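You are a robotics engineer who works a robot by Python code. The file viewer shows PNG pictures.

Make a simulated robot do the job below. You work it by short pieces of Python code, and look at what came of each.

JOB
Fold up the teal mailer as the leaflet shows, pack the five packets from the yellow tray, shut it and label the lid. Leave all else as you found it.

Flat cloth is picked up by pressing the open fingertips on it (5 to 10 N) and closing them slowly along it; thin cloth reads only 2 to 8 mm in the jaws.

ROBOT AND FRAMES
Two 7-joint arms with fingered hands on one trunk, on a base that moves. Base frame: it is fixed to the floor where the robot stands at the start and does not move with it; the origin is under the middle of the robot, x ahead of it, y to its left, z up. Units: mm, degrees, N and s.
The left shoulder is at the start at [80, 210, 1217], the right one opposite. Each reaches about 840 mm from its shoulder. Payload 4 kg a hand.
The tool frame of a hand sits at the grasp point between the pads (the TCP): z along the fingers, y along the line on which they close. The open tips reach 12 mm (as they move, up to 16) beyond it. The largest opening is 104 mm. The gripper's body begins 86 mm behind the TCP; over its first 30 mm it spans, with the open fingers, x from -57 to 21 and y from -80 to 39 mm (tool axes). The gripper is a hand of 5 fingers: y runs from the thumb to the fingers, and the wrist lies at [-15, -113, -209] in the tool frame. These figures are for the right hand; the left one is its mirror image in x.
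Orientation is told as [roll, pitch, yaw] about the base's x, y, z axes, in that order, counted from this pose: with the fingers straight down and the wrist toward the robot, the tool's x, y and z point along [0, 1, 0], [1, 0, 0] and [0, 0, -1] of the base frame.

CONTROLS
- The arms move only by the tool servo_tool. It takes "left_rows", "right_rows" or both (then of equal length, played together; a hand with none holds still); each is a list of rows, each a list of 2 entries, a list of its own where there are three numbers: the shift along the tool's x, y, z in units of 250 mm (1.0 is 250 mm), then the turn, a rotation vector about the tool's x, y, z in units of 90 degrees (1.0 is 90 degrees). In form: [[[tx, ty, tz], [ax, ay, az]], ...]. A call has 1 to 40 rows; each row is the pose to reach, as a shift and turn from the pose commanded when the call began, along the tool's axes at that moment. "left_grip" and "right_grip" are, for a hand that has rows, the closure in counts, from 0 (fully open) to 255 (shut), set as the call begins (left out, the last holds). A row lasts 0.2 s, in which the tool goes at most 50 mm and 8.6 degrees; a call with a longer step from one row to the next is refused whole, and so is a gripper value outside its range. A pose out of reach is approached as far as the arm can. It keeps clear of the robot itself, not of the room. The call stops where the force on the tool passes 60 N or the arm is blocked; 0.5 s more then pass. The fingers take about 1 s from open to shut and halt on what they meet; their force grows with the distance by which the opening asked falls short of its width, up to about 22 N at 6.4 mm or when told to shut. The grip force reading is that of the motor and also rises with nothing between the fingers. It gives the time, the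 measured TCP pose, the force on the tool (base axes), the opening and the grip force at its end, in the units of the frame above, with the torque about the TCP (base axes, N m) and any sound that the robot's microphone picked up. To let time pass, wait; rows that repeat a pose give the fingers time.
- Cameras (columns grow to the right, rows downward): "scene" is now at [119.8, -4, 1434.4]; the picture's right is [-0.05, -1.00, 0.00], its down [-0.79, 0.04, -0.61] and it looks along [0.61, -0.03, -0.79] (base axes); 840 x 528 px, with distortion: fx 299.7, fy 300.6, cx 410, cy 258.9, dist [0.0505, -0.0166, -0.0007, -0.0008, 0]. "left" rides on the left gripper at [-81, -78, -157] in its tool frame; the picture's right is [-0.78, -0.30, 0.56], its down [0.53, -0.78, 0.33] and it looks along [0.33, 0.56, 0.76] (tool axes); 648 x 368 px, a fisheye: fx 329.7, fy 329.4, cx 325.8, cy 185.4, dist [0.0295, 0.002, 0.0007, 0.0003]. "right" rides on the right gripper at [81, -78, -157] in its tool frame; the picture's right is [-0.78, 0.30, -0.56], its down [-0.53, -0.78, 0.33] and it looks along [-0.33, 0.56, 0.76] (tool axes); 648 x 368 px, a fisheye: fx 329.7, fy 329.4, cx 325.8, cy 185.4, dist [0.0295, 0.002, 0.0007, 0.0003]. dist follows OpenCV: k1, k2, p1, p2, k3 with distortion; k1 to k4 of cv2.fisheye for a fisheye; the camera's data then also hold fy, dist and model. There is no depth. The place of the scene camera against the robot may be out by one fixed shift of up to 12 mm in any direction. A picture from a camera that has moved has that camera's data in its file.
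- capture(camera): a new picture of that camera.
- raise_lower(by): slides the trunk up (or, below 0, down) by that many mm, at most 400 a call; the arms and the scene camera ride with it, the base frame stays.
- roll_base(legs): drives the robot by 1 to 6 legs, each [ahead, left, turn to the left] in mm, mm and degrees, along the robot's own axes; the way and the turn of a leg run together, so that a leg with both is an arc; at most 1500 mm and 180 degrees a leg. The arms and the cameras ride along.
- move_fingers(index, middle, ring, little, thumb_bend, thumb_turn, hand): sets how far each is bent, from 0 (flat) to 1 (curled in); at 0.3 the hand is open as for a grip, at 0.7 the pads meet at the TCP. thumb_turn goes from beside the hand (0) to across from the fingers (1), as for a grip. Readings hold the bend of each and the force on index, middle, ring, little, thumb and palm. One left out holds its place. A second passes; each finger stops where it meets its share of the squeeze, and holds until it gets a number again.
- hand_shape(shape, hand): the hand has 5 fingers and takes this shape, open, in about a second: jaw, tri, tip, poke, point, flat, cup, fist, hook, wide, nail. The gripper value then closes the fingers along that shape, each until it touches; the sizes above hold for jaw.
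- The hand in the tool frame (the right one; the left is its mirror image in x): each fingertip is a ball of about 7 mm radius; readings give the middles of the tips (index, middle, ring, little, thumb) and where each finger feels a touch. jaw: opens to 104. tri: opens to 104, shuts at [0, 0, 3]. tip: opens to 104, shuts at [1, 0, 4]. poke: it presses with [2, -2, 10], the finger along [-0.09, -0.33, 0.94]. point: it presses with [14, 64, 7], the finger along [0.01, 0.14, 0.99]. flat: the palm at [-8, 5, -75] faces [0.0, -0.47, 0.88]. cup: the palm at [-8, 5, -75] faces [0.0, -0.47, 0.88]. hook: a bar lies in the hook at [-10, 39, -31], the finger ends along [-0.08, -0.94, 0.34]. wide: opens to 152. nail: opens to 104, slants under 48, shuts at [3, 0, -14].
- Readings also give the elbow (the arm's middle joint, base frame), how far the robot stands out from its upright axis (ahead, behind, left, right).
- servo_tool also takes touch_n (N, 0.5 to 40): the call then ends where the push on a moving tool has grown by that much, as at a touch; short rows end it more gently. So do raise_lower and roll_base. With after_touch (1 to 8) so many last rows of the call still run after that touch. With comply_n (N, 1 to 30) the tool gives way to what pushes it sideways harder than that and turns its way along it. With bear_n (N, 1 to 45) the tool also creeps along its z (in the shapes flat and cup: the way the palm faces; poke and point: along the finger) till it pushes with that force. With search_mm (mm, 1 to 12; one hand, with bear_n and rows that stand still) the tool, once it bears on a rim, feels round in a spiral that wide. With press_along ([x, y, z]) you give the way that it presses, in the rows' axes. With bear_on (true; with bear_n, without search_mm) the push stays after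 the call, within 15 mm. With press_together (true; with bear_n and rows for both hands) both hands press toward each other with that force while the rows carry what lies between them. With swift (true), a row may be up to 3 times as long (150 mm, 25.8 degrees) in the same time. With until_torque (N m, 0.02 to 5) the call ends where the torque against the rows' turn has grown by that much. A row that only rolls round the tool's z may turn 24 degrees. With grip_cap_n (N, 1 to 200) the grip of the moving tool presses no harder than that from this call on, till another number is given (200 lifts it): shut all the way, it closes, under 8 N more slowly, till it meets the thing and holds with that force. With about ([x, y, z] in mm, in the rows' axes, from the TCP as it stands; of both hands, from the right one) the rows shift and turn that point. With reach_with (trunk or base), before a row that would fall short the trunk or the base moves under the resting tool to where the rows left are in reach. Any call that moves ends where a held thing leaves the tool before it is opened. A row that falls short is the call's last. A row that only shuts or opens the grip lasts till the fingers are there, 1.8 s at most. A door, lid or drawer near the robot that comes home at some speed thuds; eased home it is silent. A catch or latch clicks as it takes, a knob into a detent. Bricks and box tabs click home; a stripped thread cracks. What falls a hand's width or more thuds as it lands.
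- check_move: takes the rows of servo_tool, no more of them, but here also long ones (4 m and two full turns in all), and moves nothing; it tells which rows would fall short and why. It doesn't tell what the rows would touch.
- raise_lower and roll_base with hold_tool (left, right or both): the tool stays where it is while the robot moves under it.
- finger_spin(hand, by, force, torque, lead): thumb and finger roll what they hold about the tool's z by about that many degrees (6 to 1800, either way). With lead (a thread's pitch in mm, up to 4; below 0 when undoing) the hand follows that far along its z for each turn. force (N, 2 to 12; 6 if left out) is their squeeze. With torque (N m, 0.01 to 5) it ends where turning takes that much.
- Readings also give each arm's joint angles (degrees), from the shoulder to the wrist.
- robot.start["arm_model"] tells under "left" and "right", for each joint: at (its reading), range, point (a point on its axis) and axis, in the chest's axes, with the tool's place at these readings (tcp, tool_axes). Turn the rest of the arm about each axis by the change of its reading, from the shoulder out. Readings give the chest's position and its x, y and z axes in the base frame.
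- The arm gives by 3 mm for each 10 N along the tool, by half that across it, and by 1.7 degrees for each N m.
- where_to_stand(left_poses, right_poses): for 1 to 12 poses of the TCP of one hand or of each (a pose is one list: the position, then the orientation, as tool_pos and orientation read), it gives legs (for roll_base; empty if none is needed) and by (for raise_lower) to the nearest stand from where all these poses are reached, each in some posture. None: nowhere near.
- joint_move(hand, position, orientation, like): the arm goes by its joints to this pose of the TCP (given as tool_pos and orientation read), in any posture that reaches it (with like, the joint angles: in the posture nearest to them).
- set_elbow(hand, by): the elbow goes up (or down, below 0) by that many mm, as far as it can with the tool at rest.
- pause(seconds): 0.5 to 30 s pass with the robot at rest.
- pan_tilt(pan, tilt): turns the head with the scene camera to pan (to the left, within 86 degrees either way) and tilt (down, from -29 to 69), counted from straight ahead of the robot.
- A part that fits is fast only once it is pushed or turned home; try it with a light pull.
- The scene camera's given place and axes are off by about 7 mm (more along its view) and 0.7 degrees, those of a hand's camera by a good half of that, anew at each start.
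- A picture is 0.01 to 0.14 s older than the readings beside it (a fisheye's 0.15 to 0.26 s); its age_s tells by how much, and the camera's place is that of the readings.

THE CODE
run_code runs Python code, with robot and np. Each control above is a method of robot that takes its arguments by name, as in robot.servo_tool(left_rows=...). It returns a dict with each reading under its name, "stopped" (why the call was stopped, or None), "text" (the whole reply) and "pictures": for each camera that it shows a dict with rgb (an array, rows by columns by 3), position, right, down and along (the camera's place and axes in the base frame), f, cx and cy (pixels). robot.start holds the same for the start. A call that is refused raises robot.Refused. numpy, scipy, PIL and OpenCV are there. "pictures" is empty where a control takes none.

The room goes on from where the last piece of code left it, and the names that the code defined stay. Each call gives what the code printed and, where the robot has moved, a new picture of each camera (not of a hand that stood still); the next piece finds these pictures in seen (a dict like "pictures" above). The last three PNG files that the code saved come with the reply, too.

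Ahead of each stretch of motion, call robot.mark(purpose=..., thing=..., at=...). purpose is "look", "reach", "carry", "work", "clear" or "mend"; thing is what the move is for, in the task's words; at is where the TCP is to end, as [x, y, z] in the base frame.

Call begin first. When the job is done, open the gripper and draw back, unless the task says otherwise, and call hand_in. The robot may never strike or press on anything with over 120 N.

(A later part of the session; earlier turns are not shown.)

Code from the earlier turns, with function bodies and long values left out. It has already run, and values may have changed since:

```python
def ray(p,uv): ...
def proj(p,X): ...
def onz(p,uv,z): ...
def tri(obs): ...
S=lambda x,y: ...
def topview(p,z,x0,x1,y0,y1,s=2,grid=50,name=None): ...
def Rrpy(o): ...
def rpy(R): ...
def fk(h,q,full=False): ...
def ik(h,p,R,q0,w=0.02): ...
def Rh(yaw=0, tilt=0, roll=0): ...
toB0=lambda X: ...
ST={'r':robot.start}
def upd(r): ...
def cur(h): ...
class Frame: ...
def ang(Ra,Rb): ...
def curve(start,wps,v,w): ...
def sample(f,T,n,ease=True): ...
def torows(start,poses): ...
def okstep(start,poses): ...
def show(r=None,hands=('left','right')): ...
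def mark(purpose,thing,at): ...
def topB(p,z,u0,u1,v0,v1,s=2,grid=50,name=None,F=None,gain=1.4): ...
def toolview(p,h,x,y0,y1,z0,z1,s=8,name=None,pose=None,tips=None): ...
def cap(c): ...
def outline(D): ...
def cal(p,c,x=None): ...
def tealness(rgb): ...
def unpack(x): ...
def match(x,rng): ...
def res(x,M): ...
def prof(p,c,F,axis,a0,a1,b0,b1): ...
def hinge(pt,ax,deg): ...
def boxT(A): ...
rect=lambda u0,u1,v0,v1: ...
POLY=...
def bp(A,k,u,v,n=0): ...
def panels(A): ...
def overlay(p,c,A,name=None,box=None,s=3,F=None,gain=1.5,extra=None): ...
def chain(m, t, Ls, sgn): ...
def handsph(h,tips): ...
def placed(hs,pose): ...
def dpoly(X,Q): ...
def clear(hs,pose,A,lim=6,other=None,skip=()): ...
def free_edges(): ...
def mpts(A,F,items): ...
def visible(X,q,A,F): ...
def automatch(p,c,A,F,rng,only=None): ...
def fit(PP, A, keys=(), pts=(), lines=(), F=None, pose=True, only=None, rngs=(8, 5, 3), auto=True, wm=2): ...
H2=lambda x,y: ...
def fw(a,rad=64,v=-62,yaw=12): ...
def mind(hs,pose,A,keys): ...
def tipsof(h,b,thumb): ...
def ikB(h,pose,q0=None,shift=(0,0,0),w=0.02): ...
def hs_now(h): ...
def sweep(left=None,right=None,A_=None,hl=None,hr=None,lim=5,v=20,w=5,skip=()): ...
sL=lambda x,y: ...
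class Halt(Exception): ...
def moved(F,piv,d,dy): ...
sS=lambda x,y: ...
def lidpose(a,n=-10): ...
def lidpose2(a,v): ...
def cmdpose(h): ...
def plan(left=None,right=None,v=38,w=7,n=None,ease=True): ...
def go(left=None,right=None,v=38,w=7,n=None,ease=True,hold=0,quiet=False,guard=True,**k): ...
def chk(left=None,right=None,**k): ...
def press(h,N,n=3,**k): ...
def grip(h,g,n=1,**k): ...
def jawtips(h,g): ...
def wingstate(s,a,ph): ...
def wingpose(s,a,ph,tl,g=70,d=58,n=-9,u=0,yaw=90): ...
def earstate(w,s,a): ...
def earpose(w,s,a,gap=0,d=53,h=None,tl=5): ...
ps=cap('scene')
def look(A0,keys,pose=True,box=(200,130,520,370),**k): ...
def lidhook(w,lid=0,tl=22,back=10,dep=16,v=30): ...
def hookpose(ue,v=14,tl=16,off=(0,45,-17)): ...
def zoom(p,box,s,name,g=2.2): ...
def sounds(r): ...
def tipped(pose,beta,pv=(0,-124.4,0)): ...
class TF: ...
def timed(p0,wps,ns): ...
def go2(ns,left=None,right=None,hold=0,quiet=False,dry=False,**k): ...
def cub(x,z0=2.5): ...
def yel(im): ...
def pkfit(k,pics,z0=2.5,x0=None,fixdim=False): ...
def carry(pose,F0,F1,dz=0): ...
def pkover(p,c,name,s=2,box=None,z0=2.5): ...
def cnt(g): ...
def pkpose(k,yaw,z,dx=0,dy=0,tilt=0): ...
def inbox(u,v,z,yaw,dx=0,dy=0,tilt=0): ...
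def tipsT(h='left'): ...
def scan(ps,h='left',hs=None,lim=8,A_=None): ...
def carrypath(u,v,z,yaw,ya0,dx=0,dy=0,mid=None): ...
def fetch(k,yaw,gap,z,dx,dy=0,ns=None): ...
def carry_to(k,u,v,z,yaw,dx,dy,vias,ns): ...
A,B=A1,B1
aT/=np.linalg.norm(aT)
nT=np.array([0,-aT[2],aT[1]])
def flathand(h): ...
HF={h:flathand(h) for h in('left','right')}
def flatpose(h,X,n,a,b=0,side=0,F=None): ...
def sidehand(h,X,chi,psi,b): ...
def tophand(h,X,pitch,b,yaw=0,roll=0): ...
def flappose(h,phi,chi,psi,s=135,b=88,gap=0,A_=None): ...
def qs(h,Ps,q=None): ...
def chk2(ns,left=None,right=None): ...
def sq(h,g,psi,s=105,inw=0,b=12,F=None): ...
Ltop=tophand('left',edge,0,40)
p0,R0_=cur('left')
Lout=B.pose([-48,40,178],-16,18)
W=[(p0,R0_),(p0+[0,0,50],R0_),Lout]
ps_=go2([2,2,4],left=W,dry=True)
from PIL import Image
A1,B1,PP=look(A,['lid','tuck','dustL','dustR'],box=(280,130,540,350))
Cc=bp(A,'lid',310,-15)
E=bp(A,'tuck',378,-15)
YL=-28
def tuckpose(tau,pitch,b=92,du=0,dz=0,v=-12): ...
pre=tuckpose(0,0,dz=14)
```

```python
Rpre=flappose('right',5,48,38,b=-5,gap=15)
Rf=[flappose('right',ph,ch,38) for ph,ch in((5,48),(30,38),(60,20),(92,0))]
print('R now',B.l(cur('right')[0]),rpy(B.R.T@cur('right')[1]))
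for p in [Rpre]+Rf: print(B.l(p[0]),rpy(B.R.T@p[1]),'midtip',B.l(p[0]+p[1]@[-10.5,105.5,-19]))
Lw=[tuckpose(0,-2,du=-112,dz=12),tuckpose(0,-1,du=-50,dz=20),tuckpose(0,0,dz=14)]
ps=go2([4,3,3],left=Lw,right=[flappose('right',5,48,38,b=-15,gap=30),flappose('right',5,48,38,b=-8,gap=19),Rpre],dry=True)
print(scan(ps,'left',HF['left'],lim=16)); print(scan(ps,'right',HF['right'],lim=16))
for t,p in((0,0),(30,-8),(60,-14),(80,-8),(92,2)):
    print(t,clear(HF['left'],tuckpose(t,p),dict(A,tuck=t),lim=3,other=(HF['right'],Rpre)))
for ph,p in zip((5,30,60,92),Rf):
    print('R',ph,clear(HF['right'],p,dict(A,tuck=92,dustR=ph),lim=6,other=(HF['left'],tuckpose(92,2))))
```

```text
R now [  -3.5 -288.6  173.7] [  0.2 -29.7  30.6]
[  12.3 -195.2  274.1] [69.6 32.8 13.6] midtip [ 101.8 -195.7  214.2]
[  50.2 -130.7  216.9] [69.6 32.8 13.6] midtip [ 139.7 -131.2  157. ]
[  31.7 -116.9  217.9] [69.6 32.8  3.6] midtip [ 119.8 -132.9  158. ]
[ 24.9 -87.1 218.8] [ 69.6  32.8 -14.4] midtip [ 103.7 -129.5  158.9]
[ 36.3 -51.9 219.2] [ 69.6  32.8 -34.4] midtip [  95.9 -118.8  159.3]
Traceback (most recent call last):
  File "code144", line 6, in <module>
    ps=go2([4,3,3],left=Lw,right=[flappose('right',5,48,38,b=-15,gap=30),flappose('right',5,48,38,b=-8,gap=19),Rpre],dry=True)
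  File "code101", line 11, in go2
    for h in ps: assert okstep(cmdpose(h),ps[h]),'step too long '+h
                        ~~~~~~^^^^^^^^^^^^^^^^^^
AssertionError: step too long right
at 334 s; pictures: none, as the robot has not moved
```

```python
ps=plan(Lw,[Rpre]); print(len(ps['left']),ang(cur('right')[1],Rpre[1]))
print(scan(ps,'left',HF['left'],lim=16)); print(scan(ps,'right',HF['right'],lim=20))
for t,p in((0,0),(30,-8),(60,-14),(80,-8),(92,2)):
    print(t,clear(HF['left'],tuckpose(t,p),dict(A,tuck=t),lim=3,other=(HF['right'],Rpre)))
for ph,p in zip((5,30,60,92),Rf):
    print('R',ph,clear(HF['right'],p,dict(A,tuck=92,dustR=ph),lim=6,other=(HF['left'],tuckpose(92,2))))
chk(Lw,[Rpre])
qs('right',[('pre',Rpre)]+[('f',p) for p in Rf])
print(POLY['dustR'])
```

```text
14 92.32275369391058
{'other': (119, 13), 'tuck:middle1': (13, 12), 'tuck:palm': (7, 13), 'tuck:index1': (13, 13), 'tuck:ring1': (16, 12), 'tuck:thumb3': (14, 13), 'tuck:thumb2': (14, 13)}
{'other': (122, 13), 'dustR:middle3': (18, 13)}
0 {'tuck:middle1': 1, 'tuck:thumb3': 0, 'tuck:index1': -1, 'tuck:palm': -7, 'tuck:thumb2': 1, 'other:thumb3-thumb3': 121}
30 {'tuck:index1': 0, 'tuck:middle1': 1, 'tuck:palm': -7, 'other:thumb3-thumb3': 123}
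60 {'tuck:index1': 1, 'tuck:middle1': 1, 'tuck:palm': -6, 'other:index3-index3': 125}
80 {'tuck:index1': 0, 'tuck:middle1': 0, 'tuck:palm': -7, 'tuck:ring1': 3, 'other:index3-index3': 115}
92 {'lid:ring2': -3, 'lid:little3': 2, 'lid:middle2': -3, 'lid:middle3': -3, 'lid:ring3': -2, 'lid:index3': 0, 'tuck:ring2': -3, 'tuck:little3': 2, 'tuck:middle1': -4, 'tuck:thumb3': -1, 'tuck:middle2': -4, 'tuck:middle3': -4, 'tuck:index2': 0, 'tuck:index1': -1, 'tuck:palm': -8, 'tuck:ring3': -2, 'tuck:ring1': -2, 'tuck:index3': -2, 'tuck:little1': 2, 'tuck:little2': 3, 'tuck:thumb2': 1, 'other:index3-index3': 111}
R 5 {'dustR:middle1': 1, 'dustR:palm': -4, 'dustR:ring1': 1, 'other:thumb3-index3': 72}
R 30 {'dustR:middle1': 1, 'dustR:palm': -4, 'dustR:ring1': 2, 'other:thumb3-index3': 63}
R 60 {'dustR:ring2': 5, 'dustR:middle1': 0, 'dustR:middle2': 6, 'dustR:palm': -5, 'dustR:ring1': 1, 'other:thumb3-index3': 52}
R 92 {'lid:thumb3': 5, 'lid:middle2': 2, 'lid:middle3': -2, 'lid:index2': 2, 'lid:index3': 1, 'tuck:index1': 3, 'tuck:thumb2': 5, 'tuck:palm': -2, 'tuck:thumb3': 5, 'dustR:ring2': 0, 'dustR:little3': 4, 'dustR:middle1': -3, 'dustR:middle2': -2, 'dustR:middle3': -2, 'dustR:index2': 1, 'dustR:index1': 1, 'dustR:palm': -6, 'dustR:ring3': 0, 'dustR:ring1': 0, 'dustR:index3': 1, 'dustR:little2': 5, 'other:palm-thumb3': 27}
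14 rows: every row is in reach
   pre [  12. -195.  274.] [  34.   52.  -13.   75.   77. -115.   45.] 0.0
   f [  50. -131.  217.] [  27.   47.  -16.   71.   72. -103.   41.] 0.0
   f [  32. -117.  218.] [ 28.  38. -16.  87.  67. -99.  52.] 0.0
   f [ 25. -87. 219.] [ 25.  26. -17. 106.  52. -90.  70.] 0.0
   f [ 36. -52. 219.] [ 15.  19. -22. 117.  25. -80.  95.] 0.0
[(157, -112.2), (303, -112.2), (282, -177.8), (222, -177.8), (200, -166), (178, -150), (163, -132)]
at 334 s; pictures: scene
```

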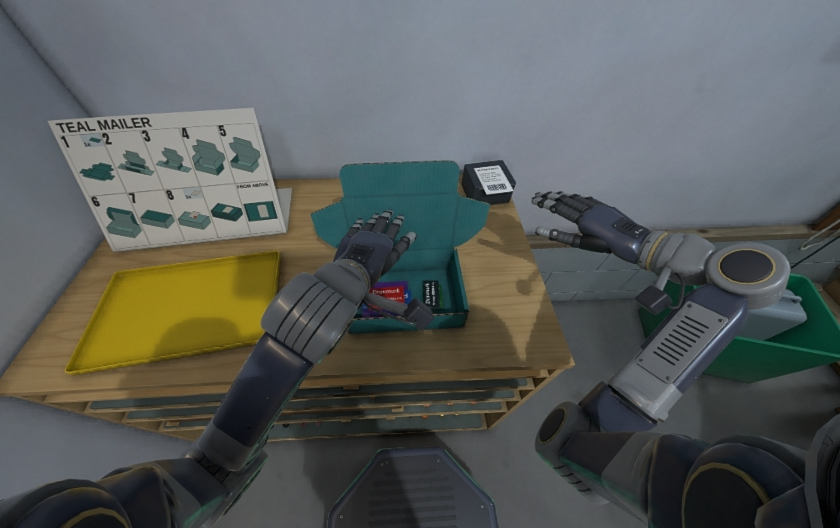

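```python
mark('reach','tuck flap of the mailer lid',tuckpose(0,0)[0])
go(Lw,[Rpre],quiet=True)
r=go([tuckpose(0,0,dz=-8)],n=6,ease=False,touch_n=2.0)
print(r['left_touch'] if 'left_touch' in r else [k for k in r if k.startswith('left')])
print('dz',B.l(cur('left')[0])-B.l(tuckpose(0,0)[0]))
```

```text
t 340.1 stopped: stopped in row 6 (left hand): the force on the tool changed by as much as was asked; the commanded pose now lies on the row's line, as far along as the tool got
left B [ 97.8 -26.5 238.9] rpyB [ -0.2 -28.2 -27.9] F [-0.1  0.   1.9] gap 0.0 ff [0.0, 0.0, 0.0, 0.0, 2.0, 0.0]
   idx [156.9 -71.1 305.4] mid [177.  -56.4 307.2] thumb [103.7 -75.8 307.1] q [ 11.  45. -46. 100.  15. -67.  22.]
  >> left_touch: [-, -, -, -, [-38.2, 45.0, -46.8]]
[None, None, None, None, [-38.2, 45.0, -46.8]]
dz [ 0.1 -1.4 -1.2]
at 340 s; pictures: scene, right, left
```

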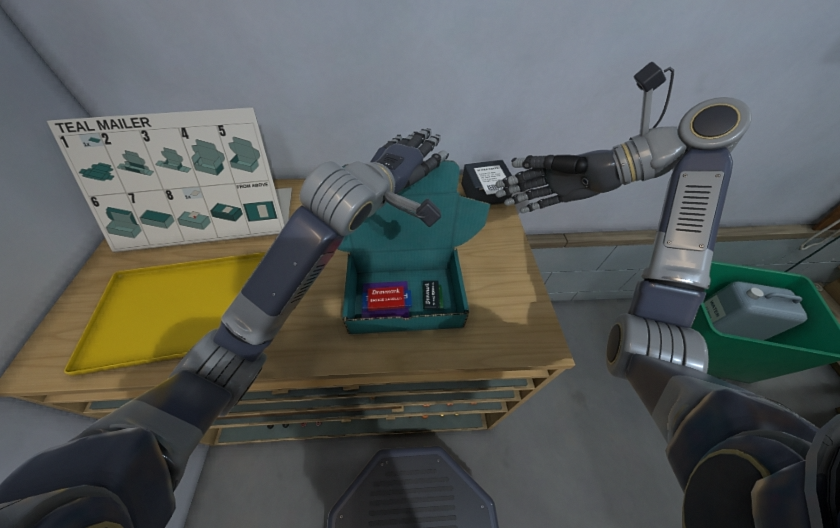

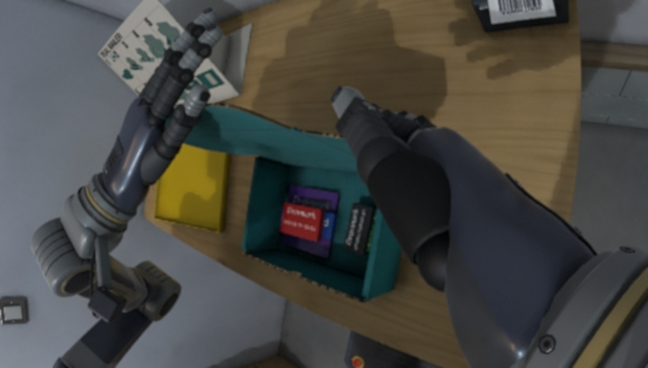

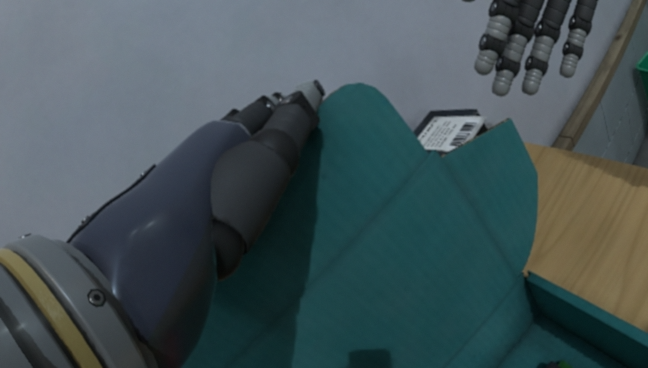

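```python
mark('work','tuck flap of the mailer lid',tuckpose(90,1)[0])
W=[tuckpose(0,0,du=-5,dz=-3.5),tuckpose(12,-2,dz=-5),tuckpose(26,-6,dz=-6),tuckpose(45,-11,dz=-4)]
r=go2([1,2,2,3],left=W)
print(r['left_touch'],r['left_torque'])
PP={'scene':cap('scene'),'right':cap('right'),'left':cap('left')}
Ae=dict(A,tuck=45)
overlay(PP['scene'],'scene',Ae,'s.png',box=(280,110,560,350),s=4); overlay(PP['right'],'right',Ae,'r.png',s=2); overlay(PP['left'],'left',Ae,'l.png',s=2);
```

```text
t 342.2 stopped: None
left B [ 56.2 -30.9 228.8] rpyB [ -0.  -40.1 -28.2] F [-2.5 -0.6 15.9] gap 0.0 ff [0.1, 0.0, 0.0, 0.2, 11.8, 4.2]
   idx [101.6 -68.7 308.9] mid [121.2 -53.8 313. ] thumb [ 49.1 -72.4 301.5] q [ 16.  28. -51. 111.   0. -53.  22.]
  >> left_touch: [-, -, -, -, [-36.9, 48.3, -47.2]]
[None, None, None, None, [-36.9, 48.3, -47.2]] [-0.1, 0.04, -0.01]
at 342 s; pictures: scene, left, s.png, r.png, l.png
```

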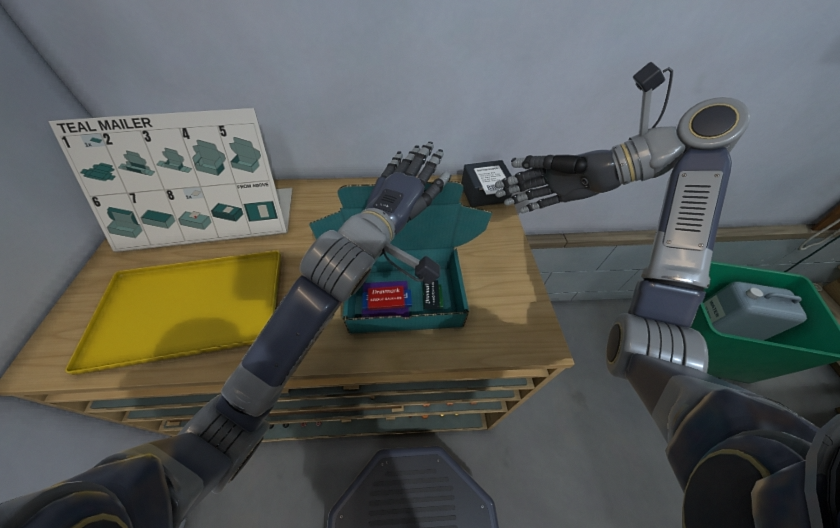

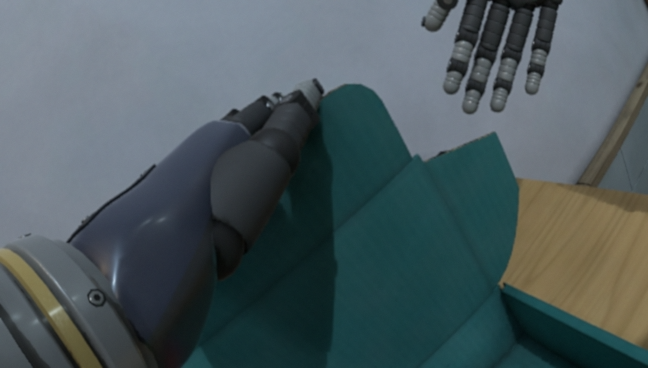

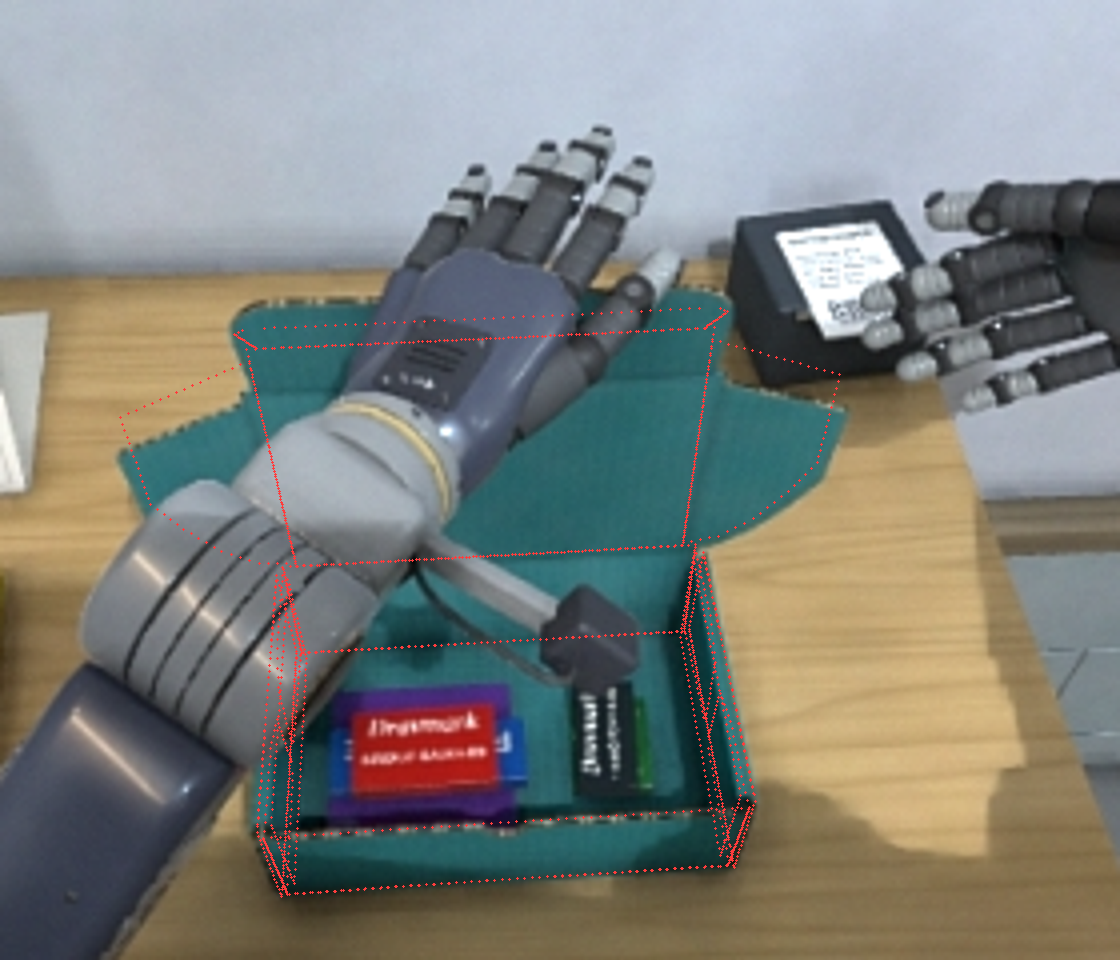

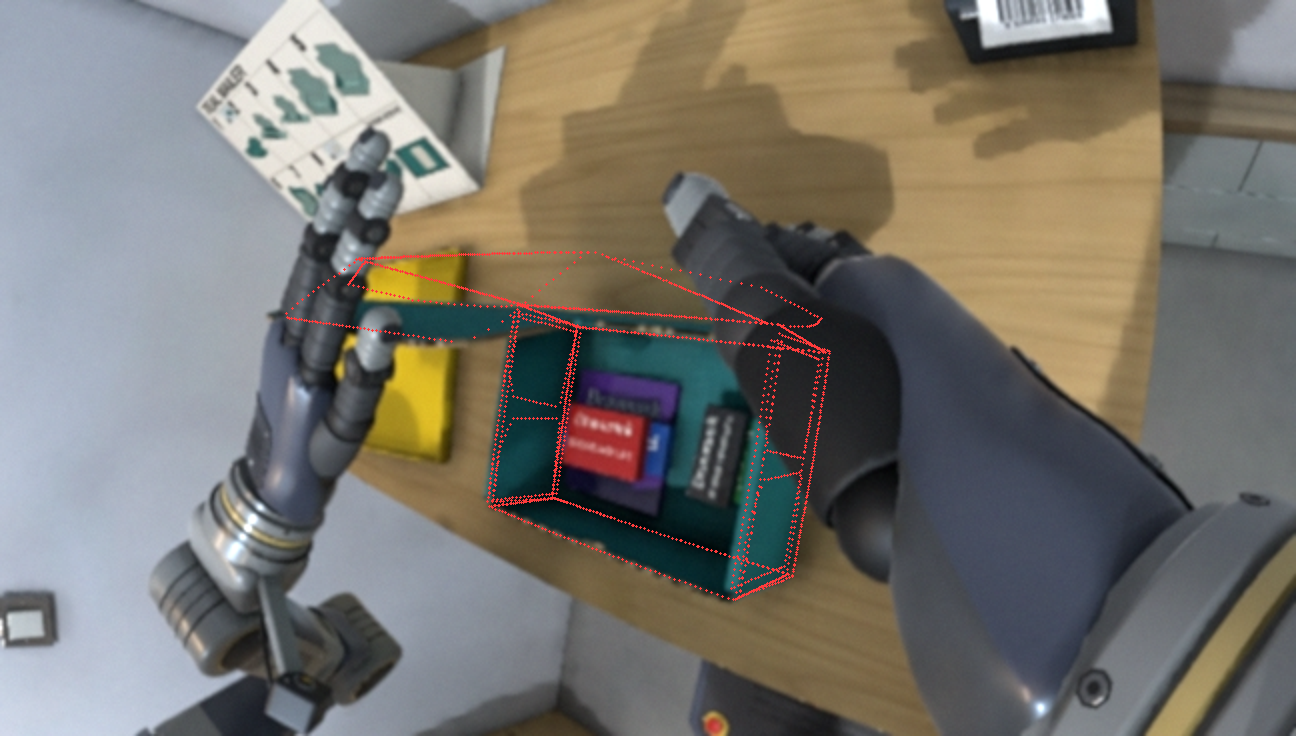

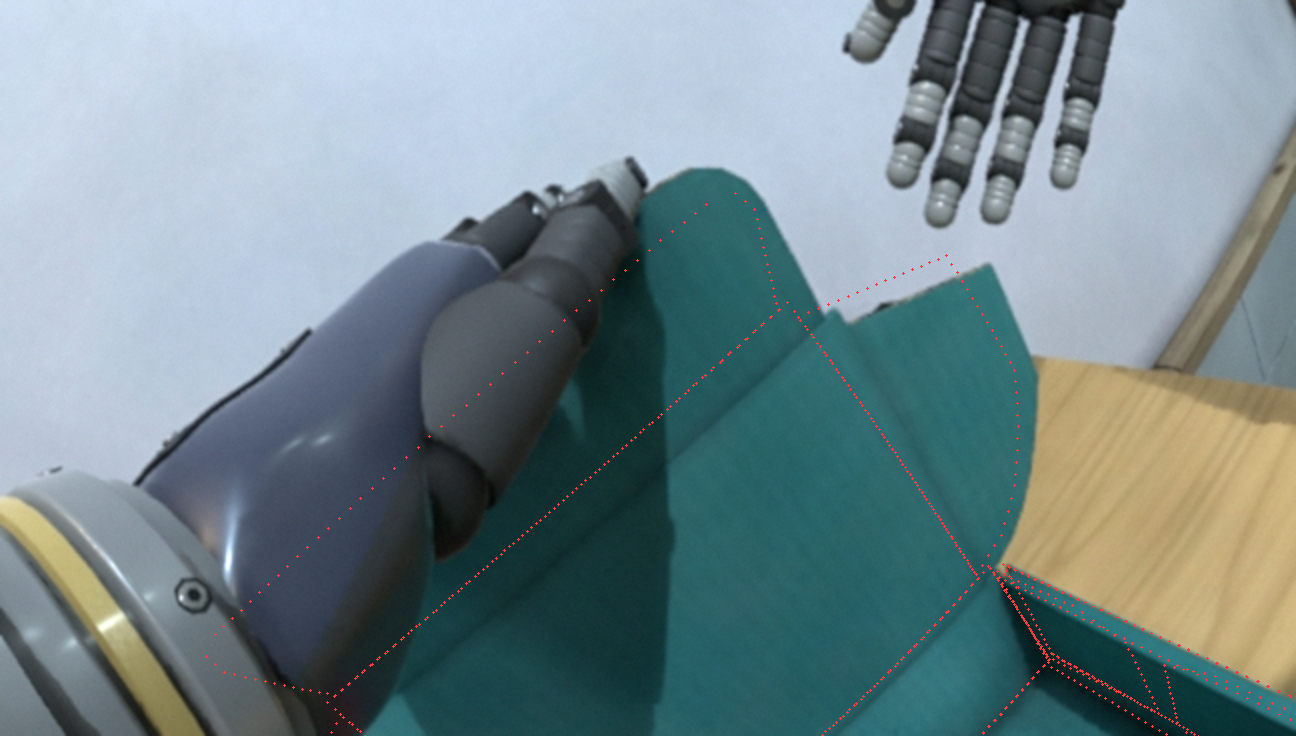

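```python
A1,B1=fit(PP,dict(A,lid=13,tuck=12),['lid','tuck'],pose=False)
print(B.l(cmdpose('left')[0]),B.l(W[-1][0]))
W=[tuckpose(50,-11,du=5,dz=-8),tuckpose(66,-12,du=2,dz=-2)]
r=go2([2,3],left=W)
print(r['left_touch'],r['left_torque'])
PP={'scene':cap('scene'),'right':cap('right'),'left':cap('left')}
Ae=dict(A,tuck=66)
overlay(PP['scene'],'scene',Ae,'s.png',box=(280,110,560,350),s=4); overlay(PP['right'],'right',Ae,'r.png',s=2); overlay(PP['left'],'left',Ae,'l.png',s=2);
```

```text
fit: shift [-0.  0.  0.] T pose [-51.8   2.5] 1.2 {'lid': 14, 'tuck': 10} n {'scene': 64, 'right': 55, 'left': 26} rms 0.56 []
[ 58.6 -31.9 223.6] [ 58.8 -30.4 220.7]
t 343.7 stopped: None
left B [ 46.5 -31.  202.6] rpyB [ -0.2 -39.7 -28.1] F [-1.4 -0.5  2.9] gap 0.0 ff [0.0, 0.1, 0.1, 0.0, 4.1, 0.0]
   idx [ 92.5 -68.9 282.3] mid [112.2 -54.  286.2] thumb [ 39.9 -73.6 272.1] q [ 18.  21. -53. 111.  -2. -49.  19.]
  >> left_touch: [-, -, -, -, [-37.7, 46.7, -41.8]]
[None, None, None, None, [-37.7, 46.7, -41.8]] [-0.07, -0.08, -0.05]
at 344 s; pictures: scene, left, s.png, r.png, l.png
```

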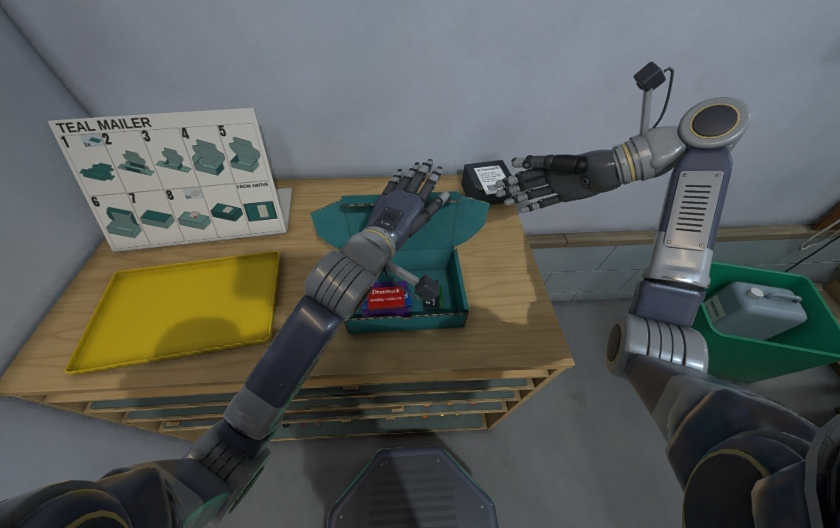

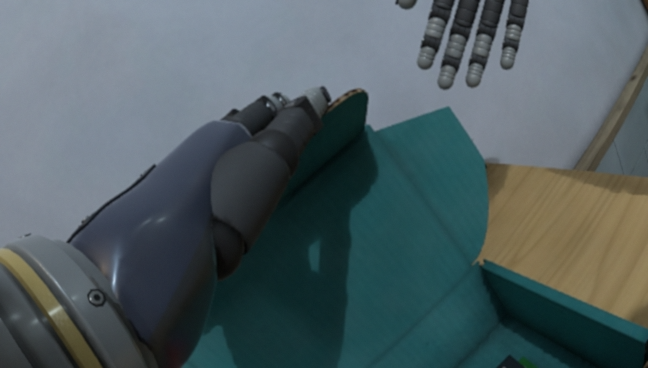

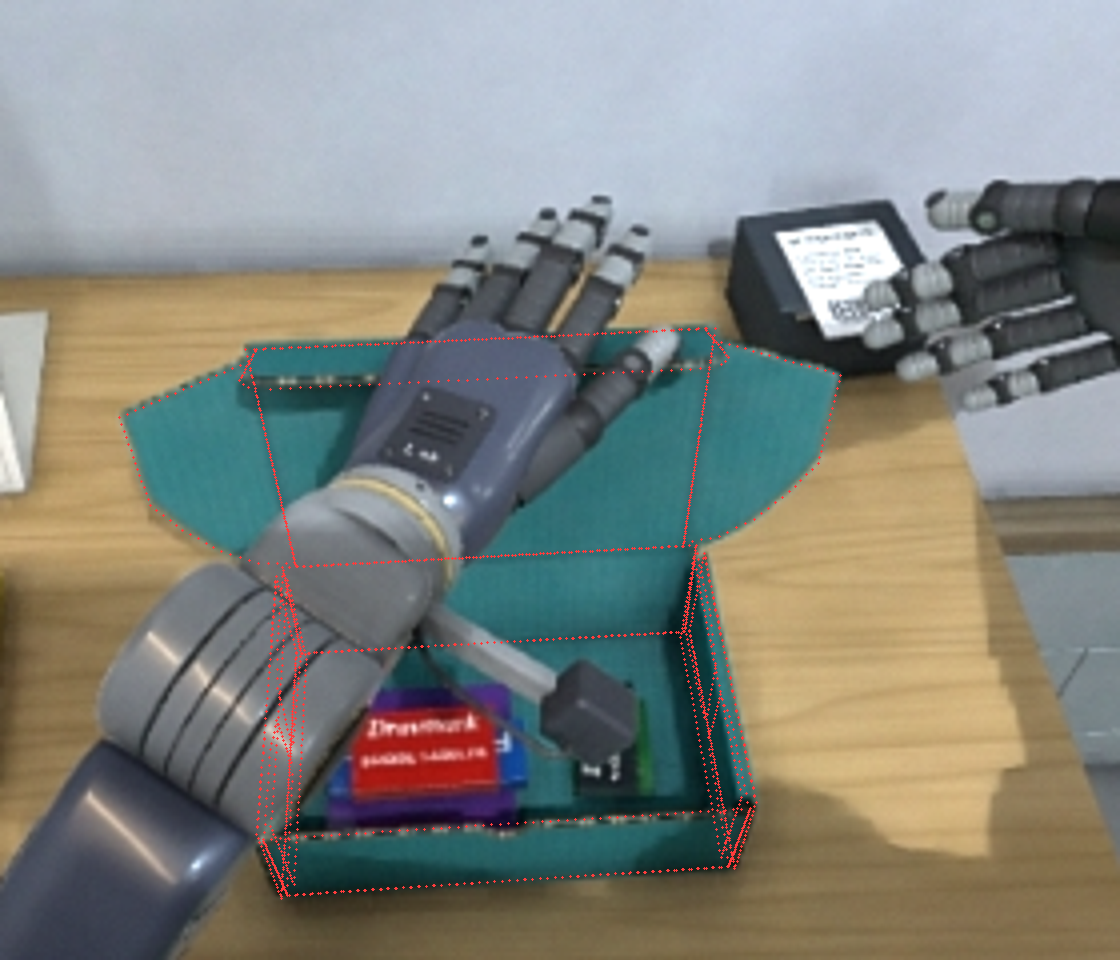

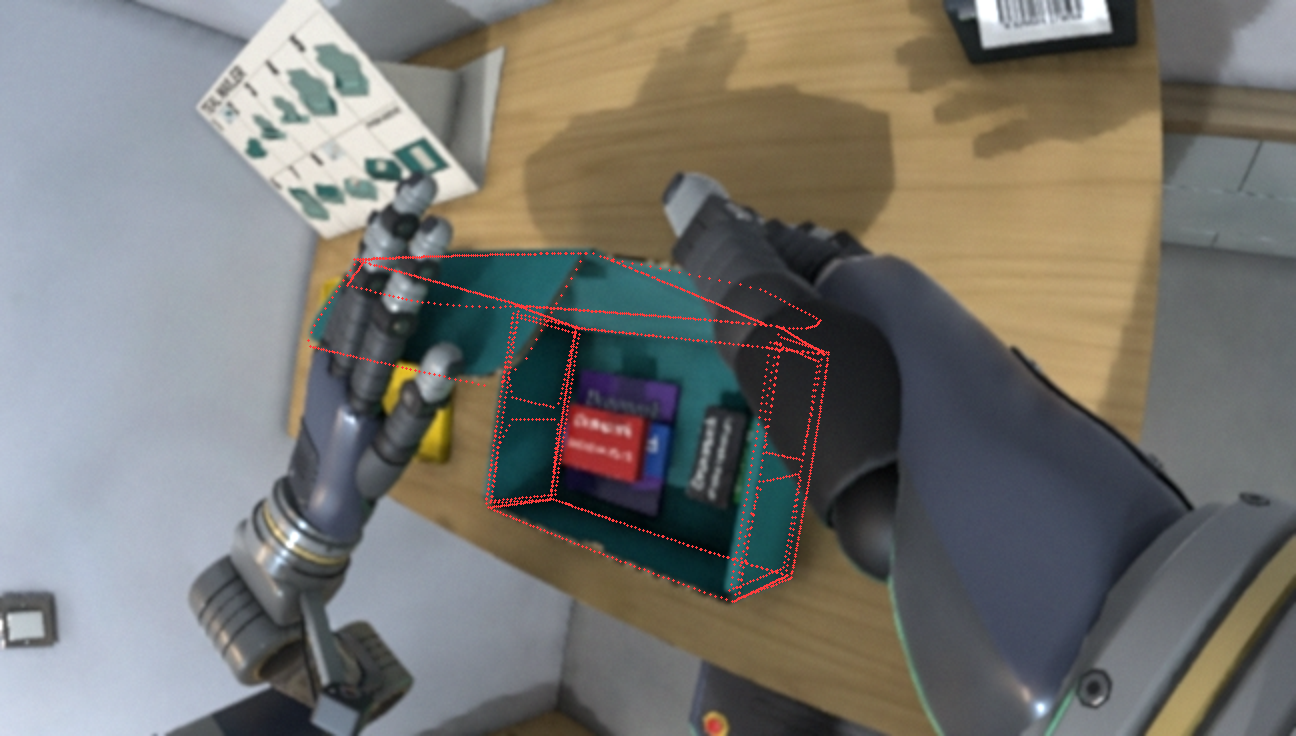

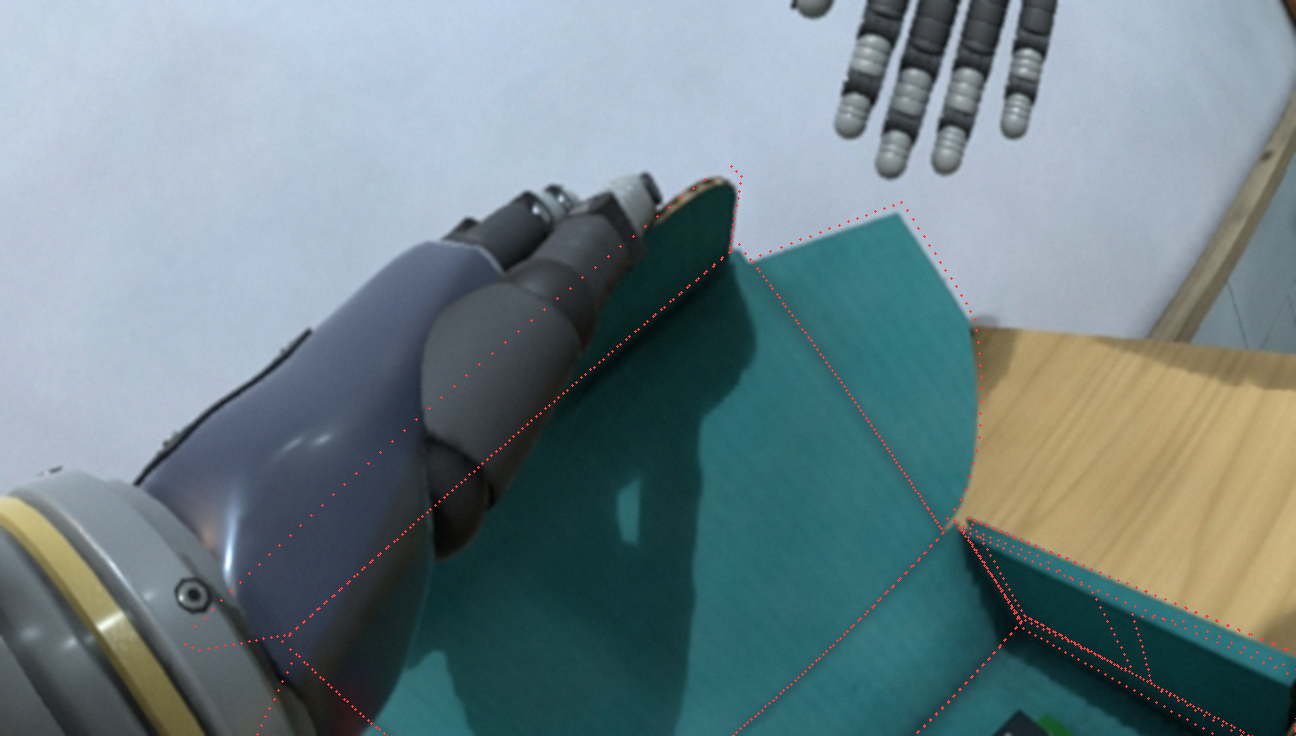

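```python
W=[tuckpose(78,-6,dz=0),tuckpose(88,2,dz=3)]
go2([2,2],left=W,quiet=True)
r=go([tuckpose(88,2,dz=-7)],n=4,ease=False,touch_n=5)
print(r['left_touch'],r['left_torque']); print('dz',B.l(cur('left')[0])-B.l(tuckpose(88,2)[0]))
PP={'scene':cap('scene'),'right':cap('right'),'left':cap('left')}
Ae=dict(A,tuck=92)
overlay(PP['scene'],'scene',Ae,'s.png',box=(280,110,560,350),s=4); overlay(PP['right'],'right',Ae,'r.png',s=2); overlay(PP['left'],'left',Ae,'l.png',s=2);
```

```text
t 346.2 stopped: None
left B [ 25.2 -24.5 171.2] rpyB [  0.1 -26.7 -28. ] F [-1.5  1.8  5.2] gap 0.0 ff [1.2, 0.1, 0.1, 1.5, 2.9, 0.0]
   idx [ 86.  -70.1 237.5] mid [105.9 -55.5 237.3] thumb [ 32.7 -73.7 238.3] q [ 15.  25. -52. 112.   2. -65.  20.]
  >> left_touch: [[-12.5, 94.5, -19.8], -, -, [54.9, 71.8, -30.9], [-39.6, 51.8, -41.7]]
[[-12.5, 94.5, -19.8], None, None, [54.9, 71.8, -30.9], [-39.6, 51.8, -41.7]] [-0.2, -0.28, 0.01]
dz [-0.3 -0.4 -5.6]
at 346 s; pictures: scene, left, s.png, r.png, l.png
```

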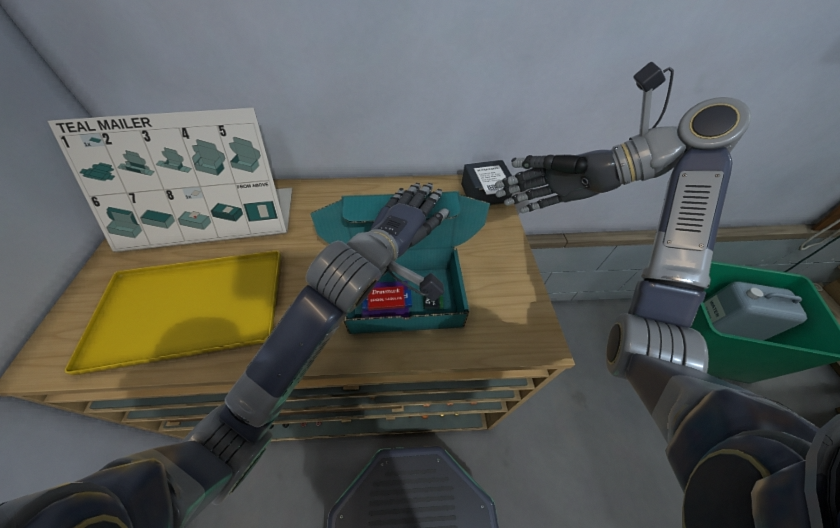

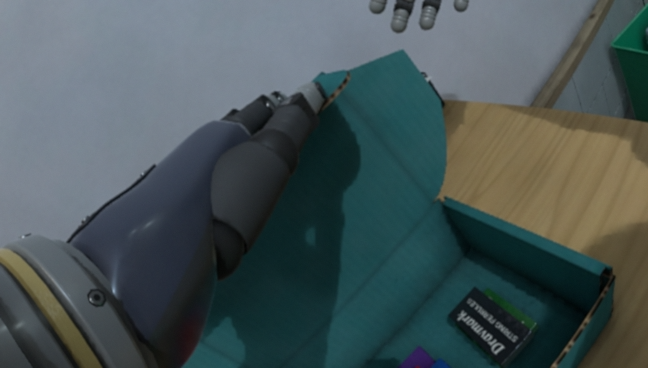

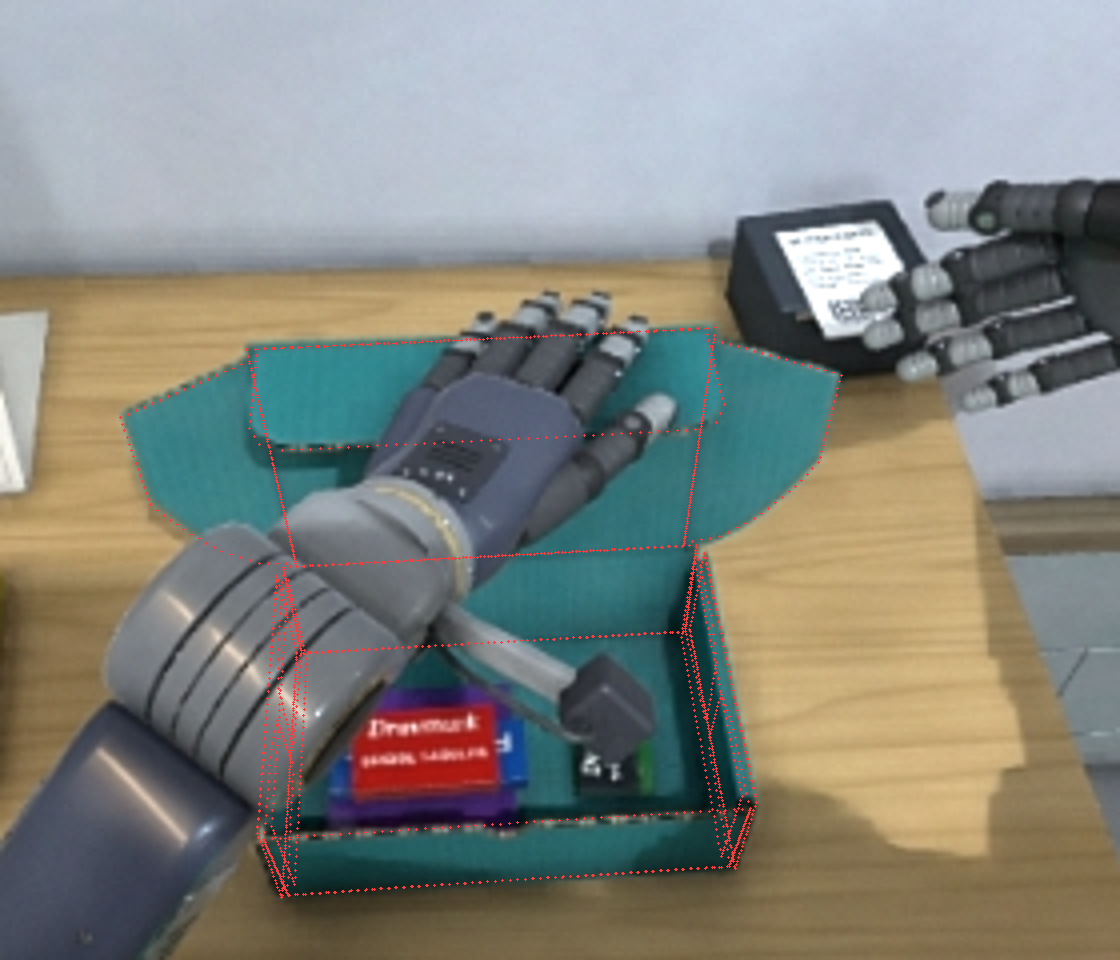

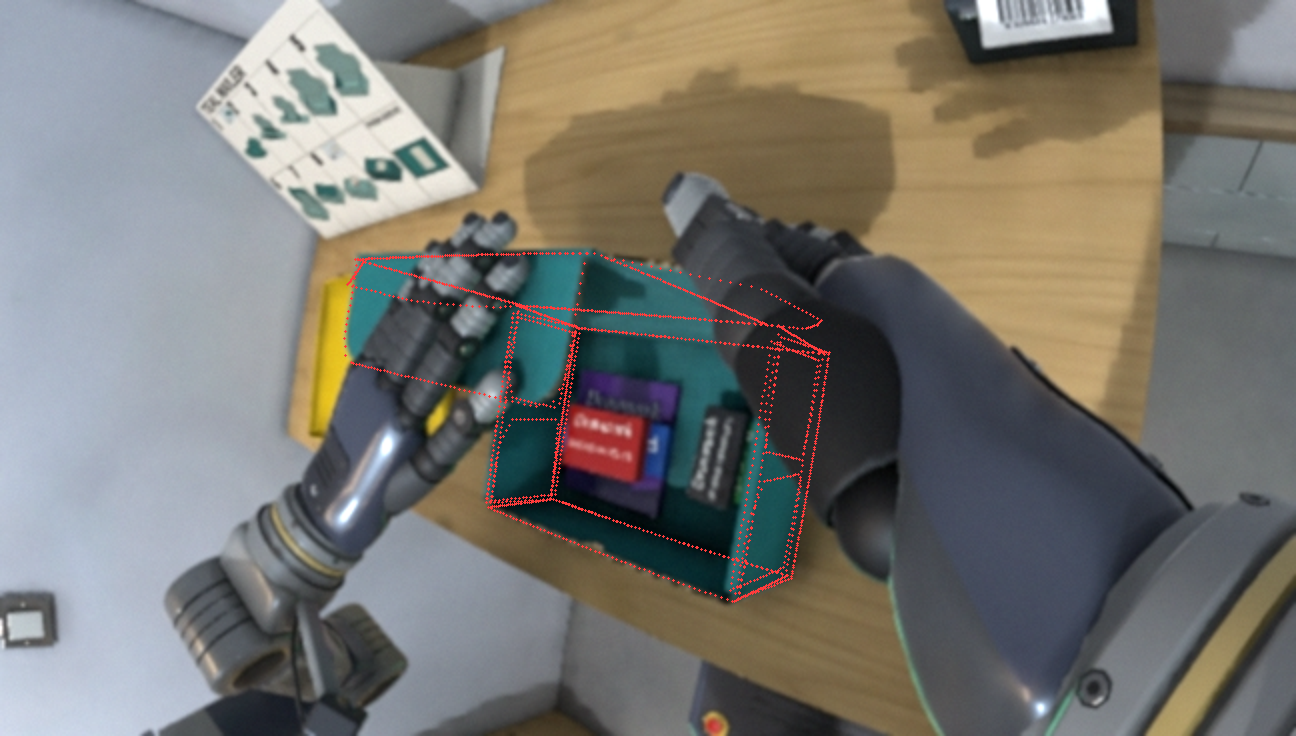

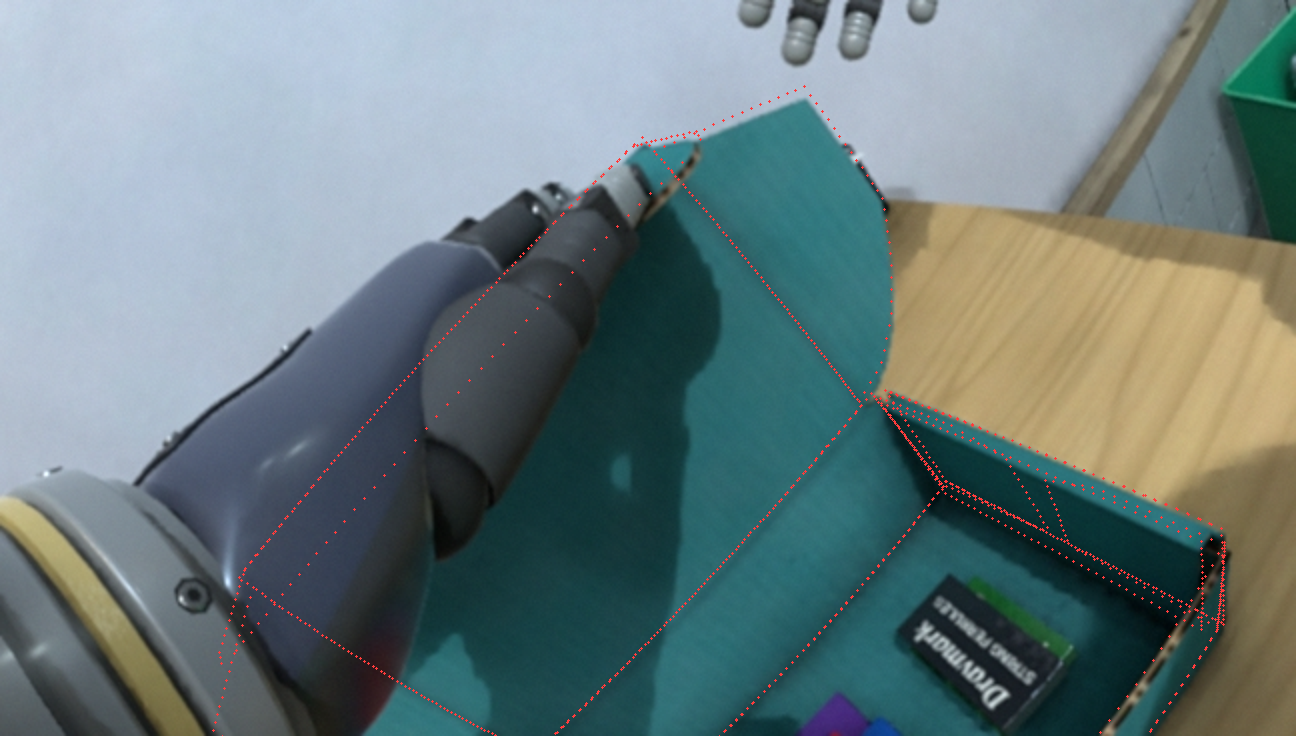

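```python
A=dict(A,tuck=92)
mark('reach','right dust flap of the mailer lid',Rf[0][0])
Lp=tuckpose(88,6,dz=-7.5)
Rin=[flappose('right',5,48,38,b=45,gap=13),flappose('right',5,48,38,b=88,gap=5)]
ps=go2([3,3],left=[Lp,Lp],right=Rin,dry=True); print(scan(ps,'right',HF['right'],lim=12))
r=go2([3,3],left=[Lp,Lp],right=Rin)
print(r['left_touch'],r['right_touch'])
```

```text
{'other': (76, 5), 'dustR:middle1': (6, 5), 'dustR:ring1': (7, 5), 'dustR:palm': (1, 5)}
t 348.6 stopped: None
left B [ 20.2 -22.2 174. ] rpyB [  0.  -23.7 -28.1] F [0.3 0.2 9.5] gap 0.0 ff [6.9, 0.1, 0.0, 2.0, 1.2, 0.0]
   idx [ 83.9 -69.4 236.3] mid [104.3 -55.  233.9] thumb [ 29.8 -74.1 240.2] q [ 15.  28. -52. 112.   5. -70.  21.]
right B [  52.1 -133.2  218.1] rpyB [69.5 32.8 13.4] F [-0.6  0.1  0.1] gap 0.1 ff [0.0, 0.0, 0.1, 0.0, 0.0, 0.0]
   idx [ 141.3 -128.2  181.7] mid [ 141.7 -134.4  157.4] thumb [ 132.9 -144.4  232.5] q [  31.   49.  -24.   71.   76. -100.   42.]
  >> left_touch: [[-13.1, 95.3, -22.5], -, -, [54.4, 72.2, -31.6], [-40.9, 53.7, -40.6]]
Traceback (most recent call last):
  File "code150", line 7, in <module>
    print(r['left_touch'],r['right_touch'])
                          ~^^^^^^^^^^^^^^^
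KeyError: 'right_touch'
at 349 s; pictures: scene, right, left
```

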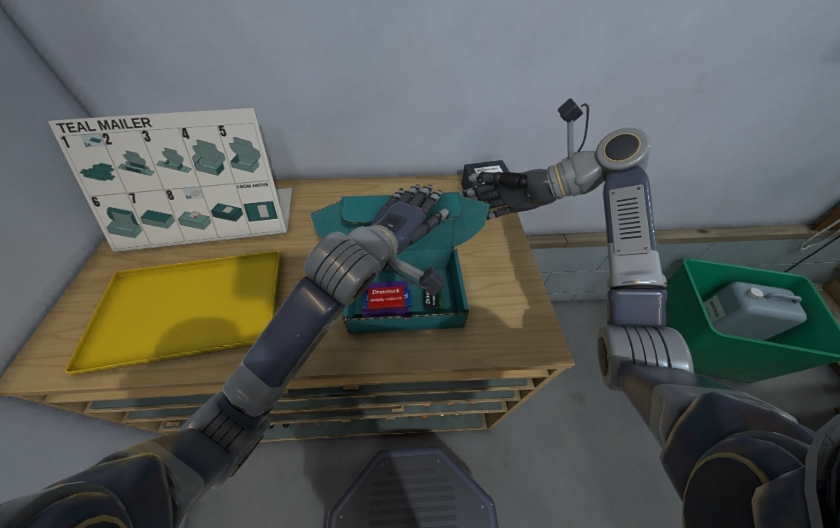

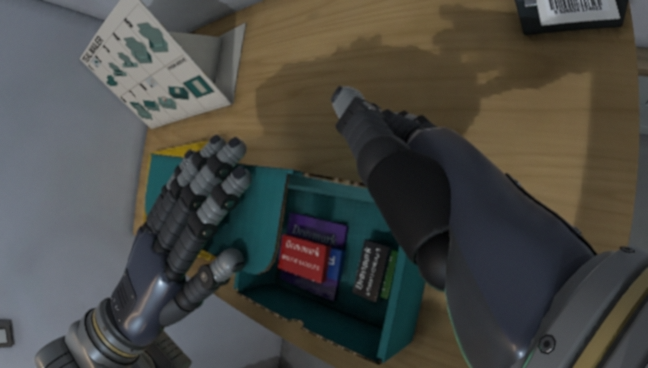

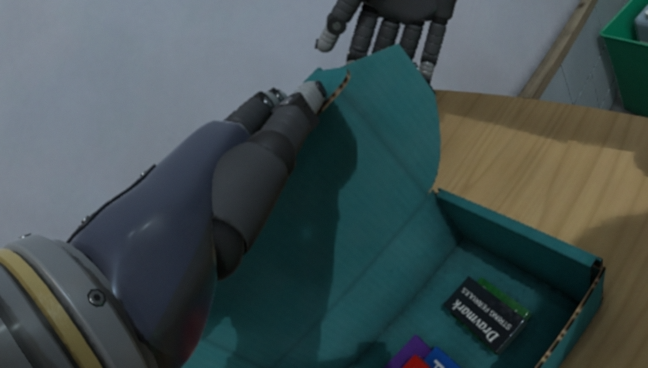

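```python
mark('work','right dust flap of the mailer lid',Rf[3][0])
r=go2([1,3,3],right=[flappose('right',7,48,38),Rf[1],Rf[2]]); show(r,['left'])
PP={'scene':cap('scene'),'right':cap('right'),'left':cap('left')}
Ae=dict(A,dustR=60)
overlay(PP['scene'],'scene',Ae,'s.png',box=(280,110,560,350),s=4); overlay(PP['right'],'right',Ae,'r.png',s=2); overlay(PP['left'],'left',Ae,'l.png',s=2);
```

```text
t 350.5 stopped: None
right B [ 26.5 -89.7 218.6] rpyB [ 69.5  32.4 -14.8] F [ 0.2 -2.3 -0.4] gap 0.1 ff [0.1, 0.1, 0.1, 2.7, 0.0, 0.1]
   idx [ 107.6 -126.3  183.5] mid [ 105.4 -133.3  158.5] thumb [  92.4 -137.7  233.6] q [ 32.  27. -25. 106.  54. -87.  72.]
  >> left_touch: [[-11.7, 94.4, -21.5], -, -, -, [-40.2, 53.1, -41.7]]
  >> right_touch: [-, -, -, [-53.9, 62.3, -43.5], -]
t 350.5 stopped: None
left B [ 21.1 -22.8 174.9] rpyB [  0.1 -23.9 -28.1] F [-0.  -0.2  9.9] gap 0.0 ff [9.1, 0.1, 0.0, 0.1, 0.9, 0.1]
   idx [ 84.4 -70.1 236.8] mid [104.9 -55.5 235.1] thumb [ 31.1 -73.6 241.2] q [ 15.  28. -52. 112.   5. -70.  21.]
  >> left_touch: [[-11.7, 94.4, -21.5], -, -, -, [-40.2, 53.1, -41.7]]
  >> right_touch: [-, -, -, [-53.9, 62.3, -43.5], -]
at 351 s; pictures: scene, right, s.png, r.png, l.png
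```

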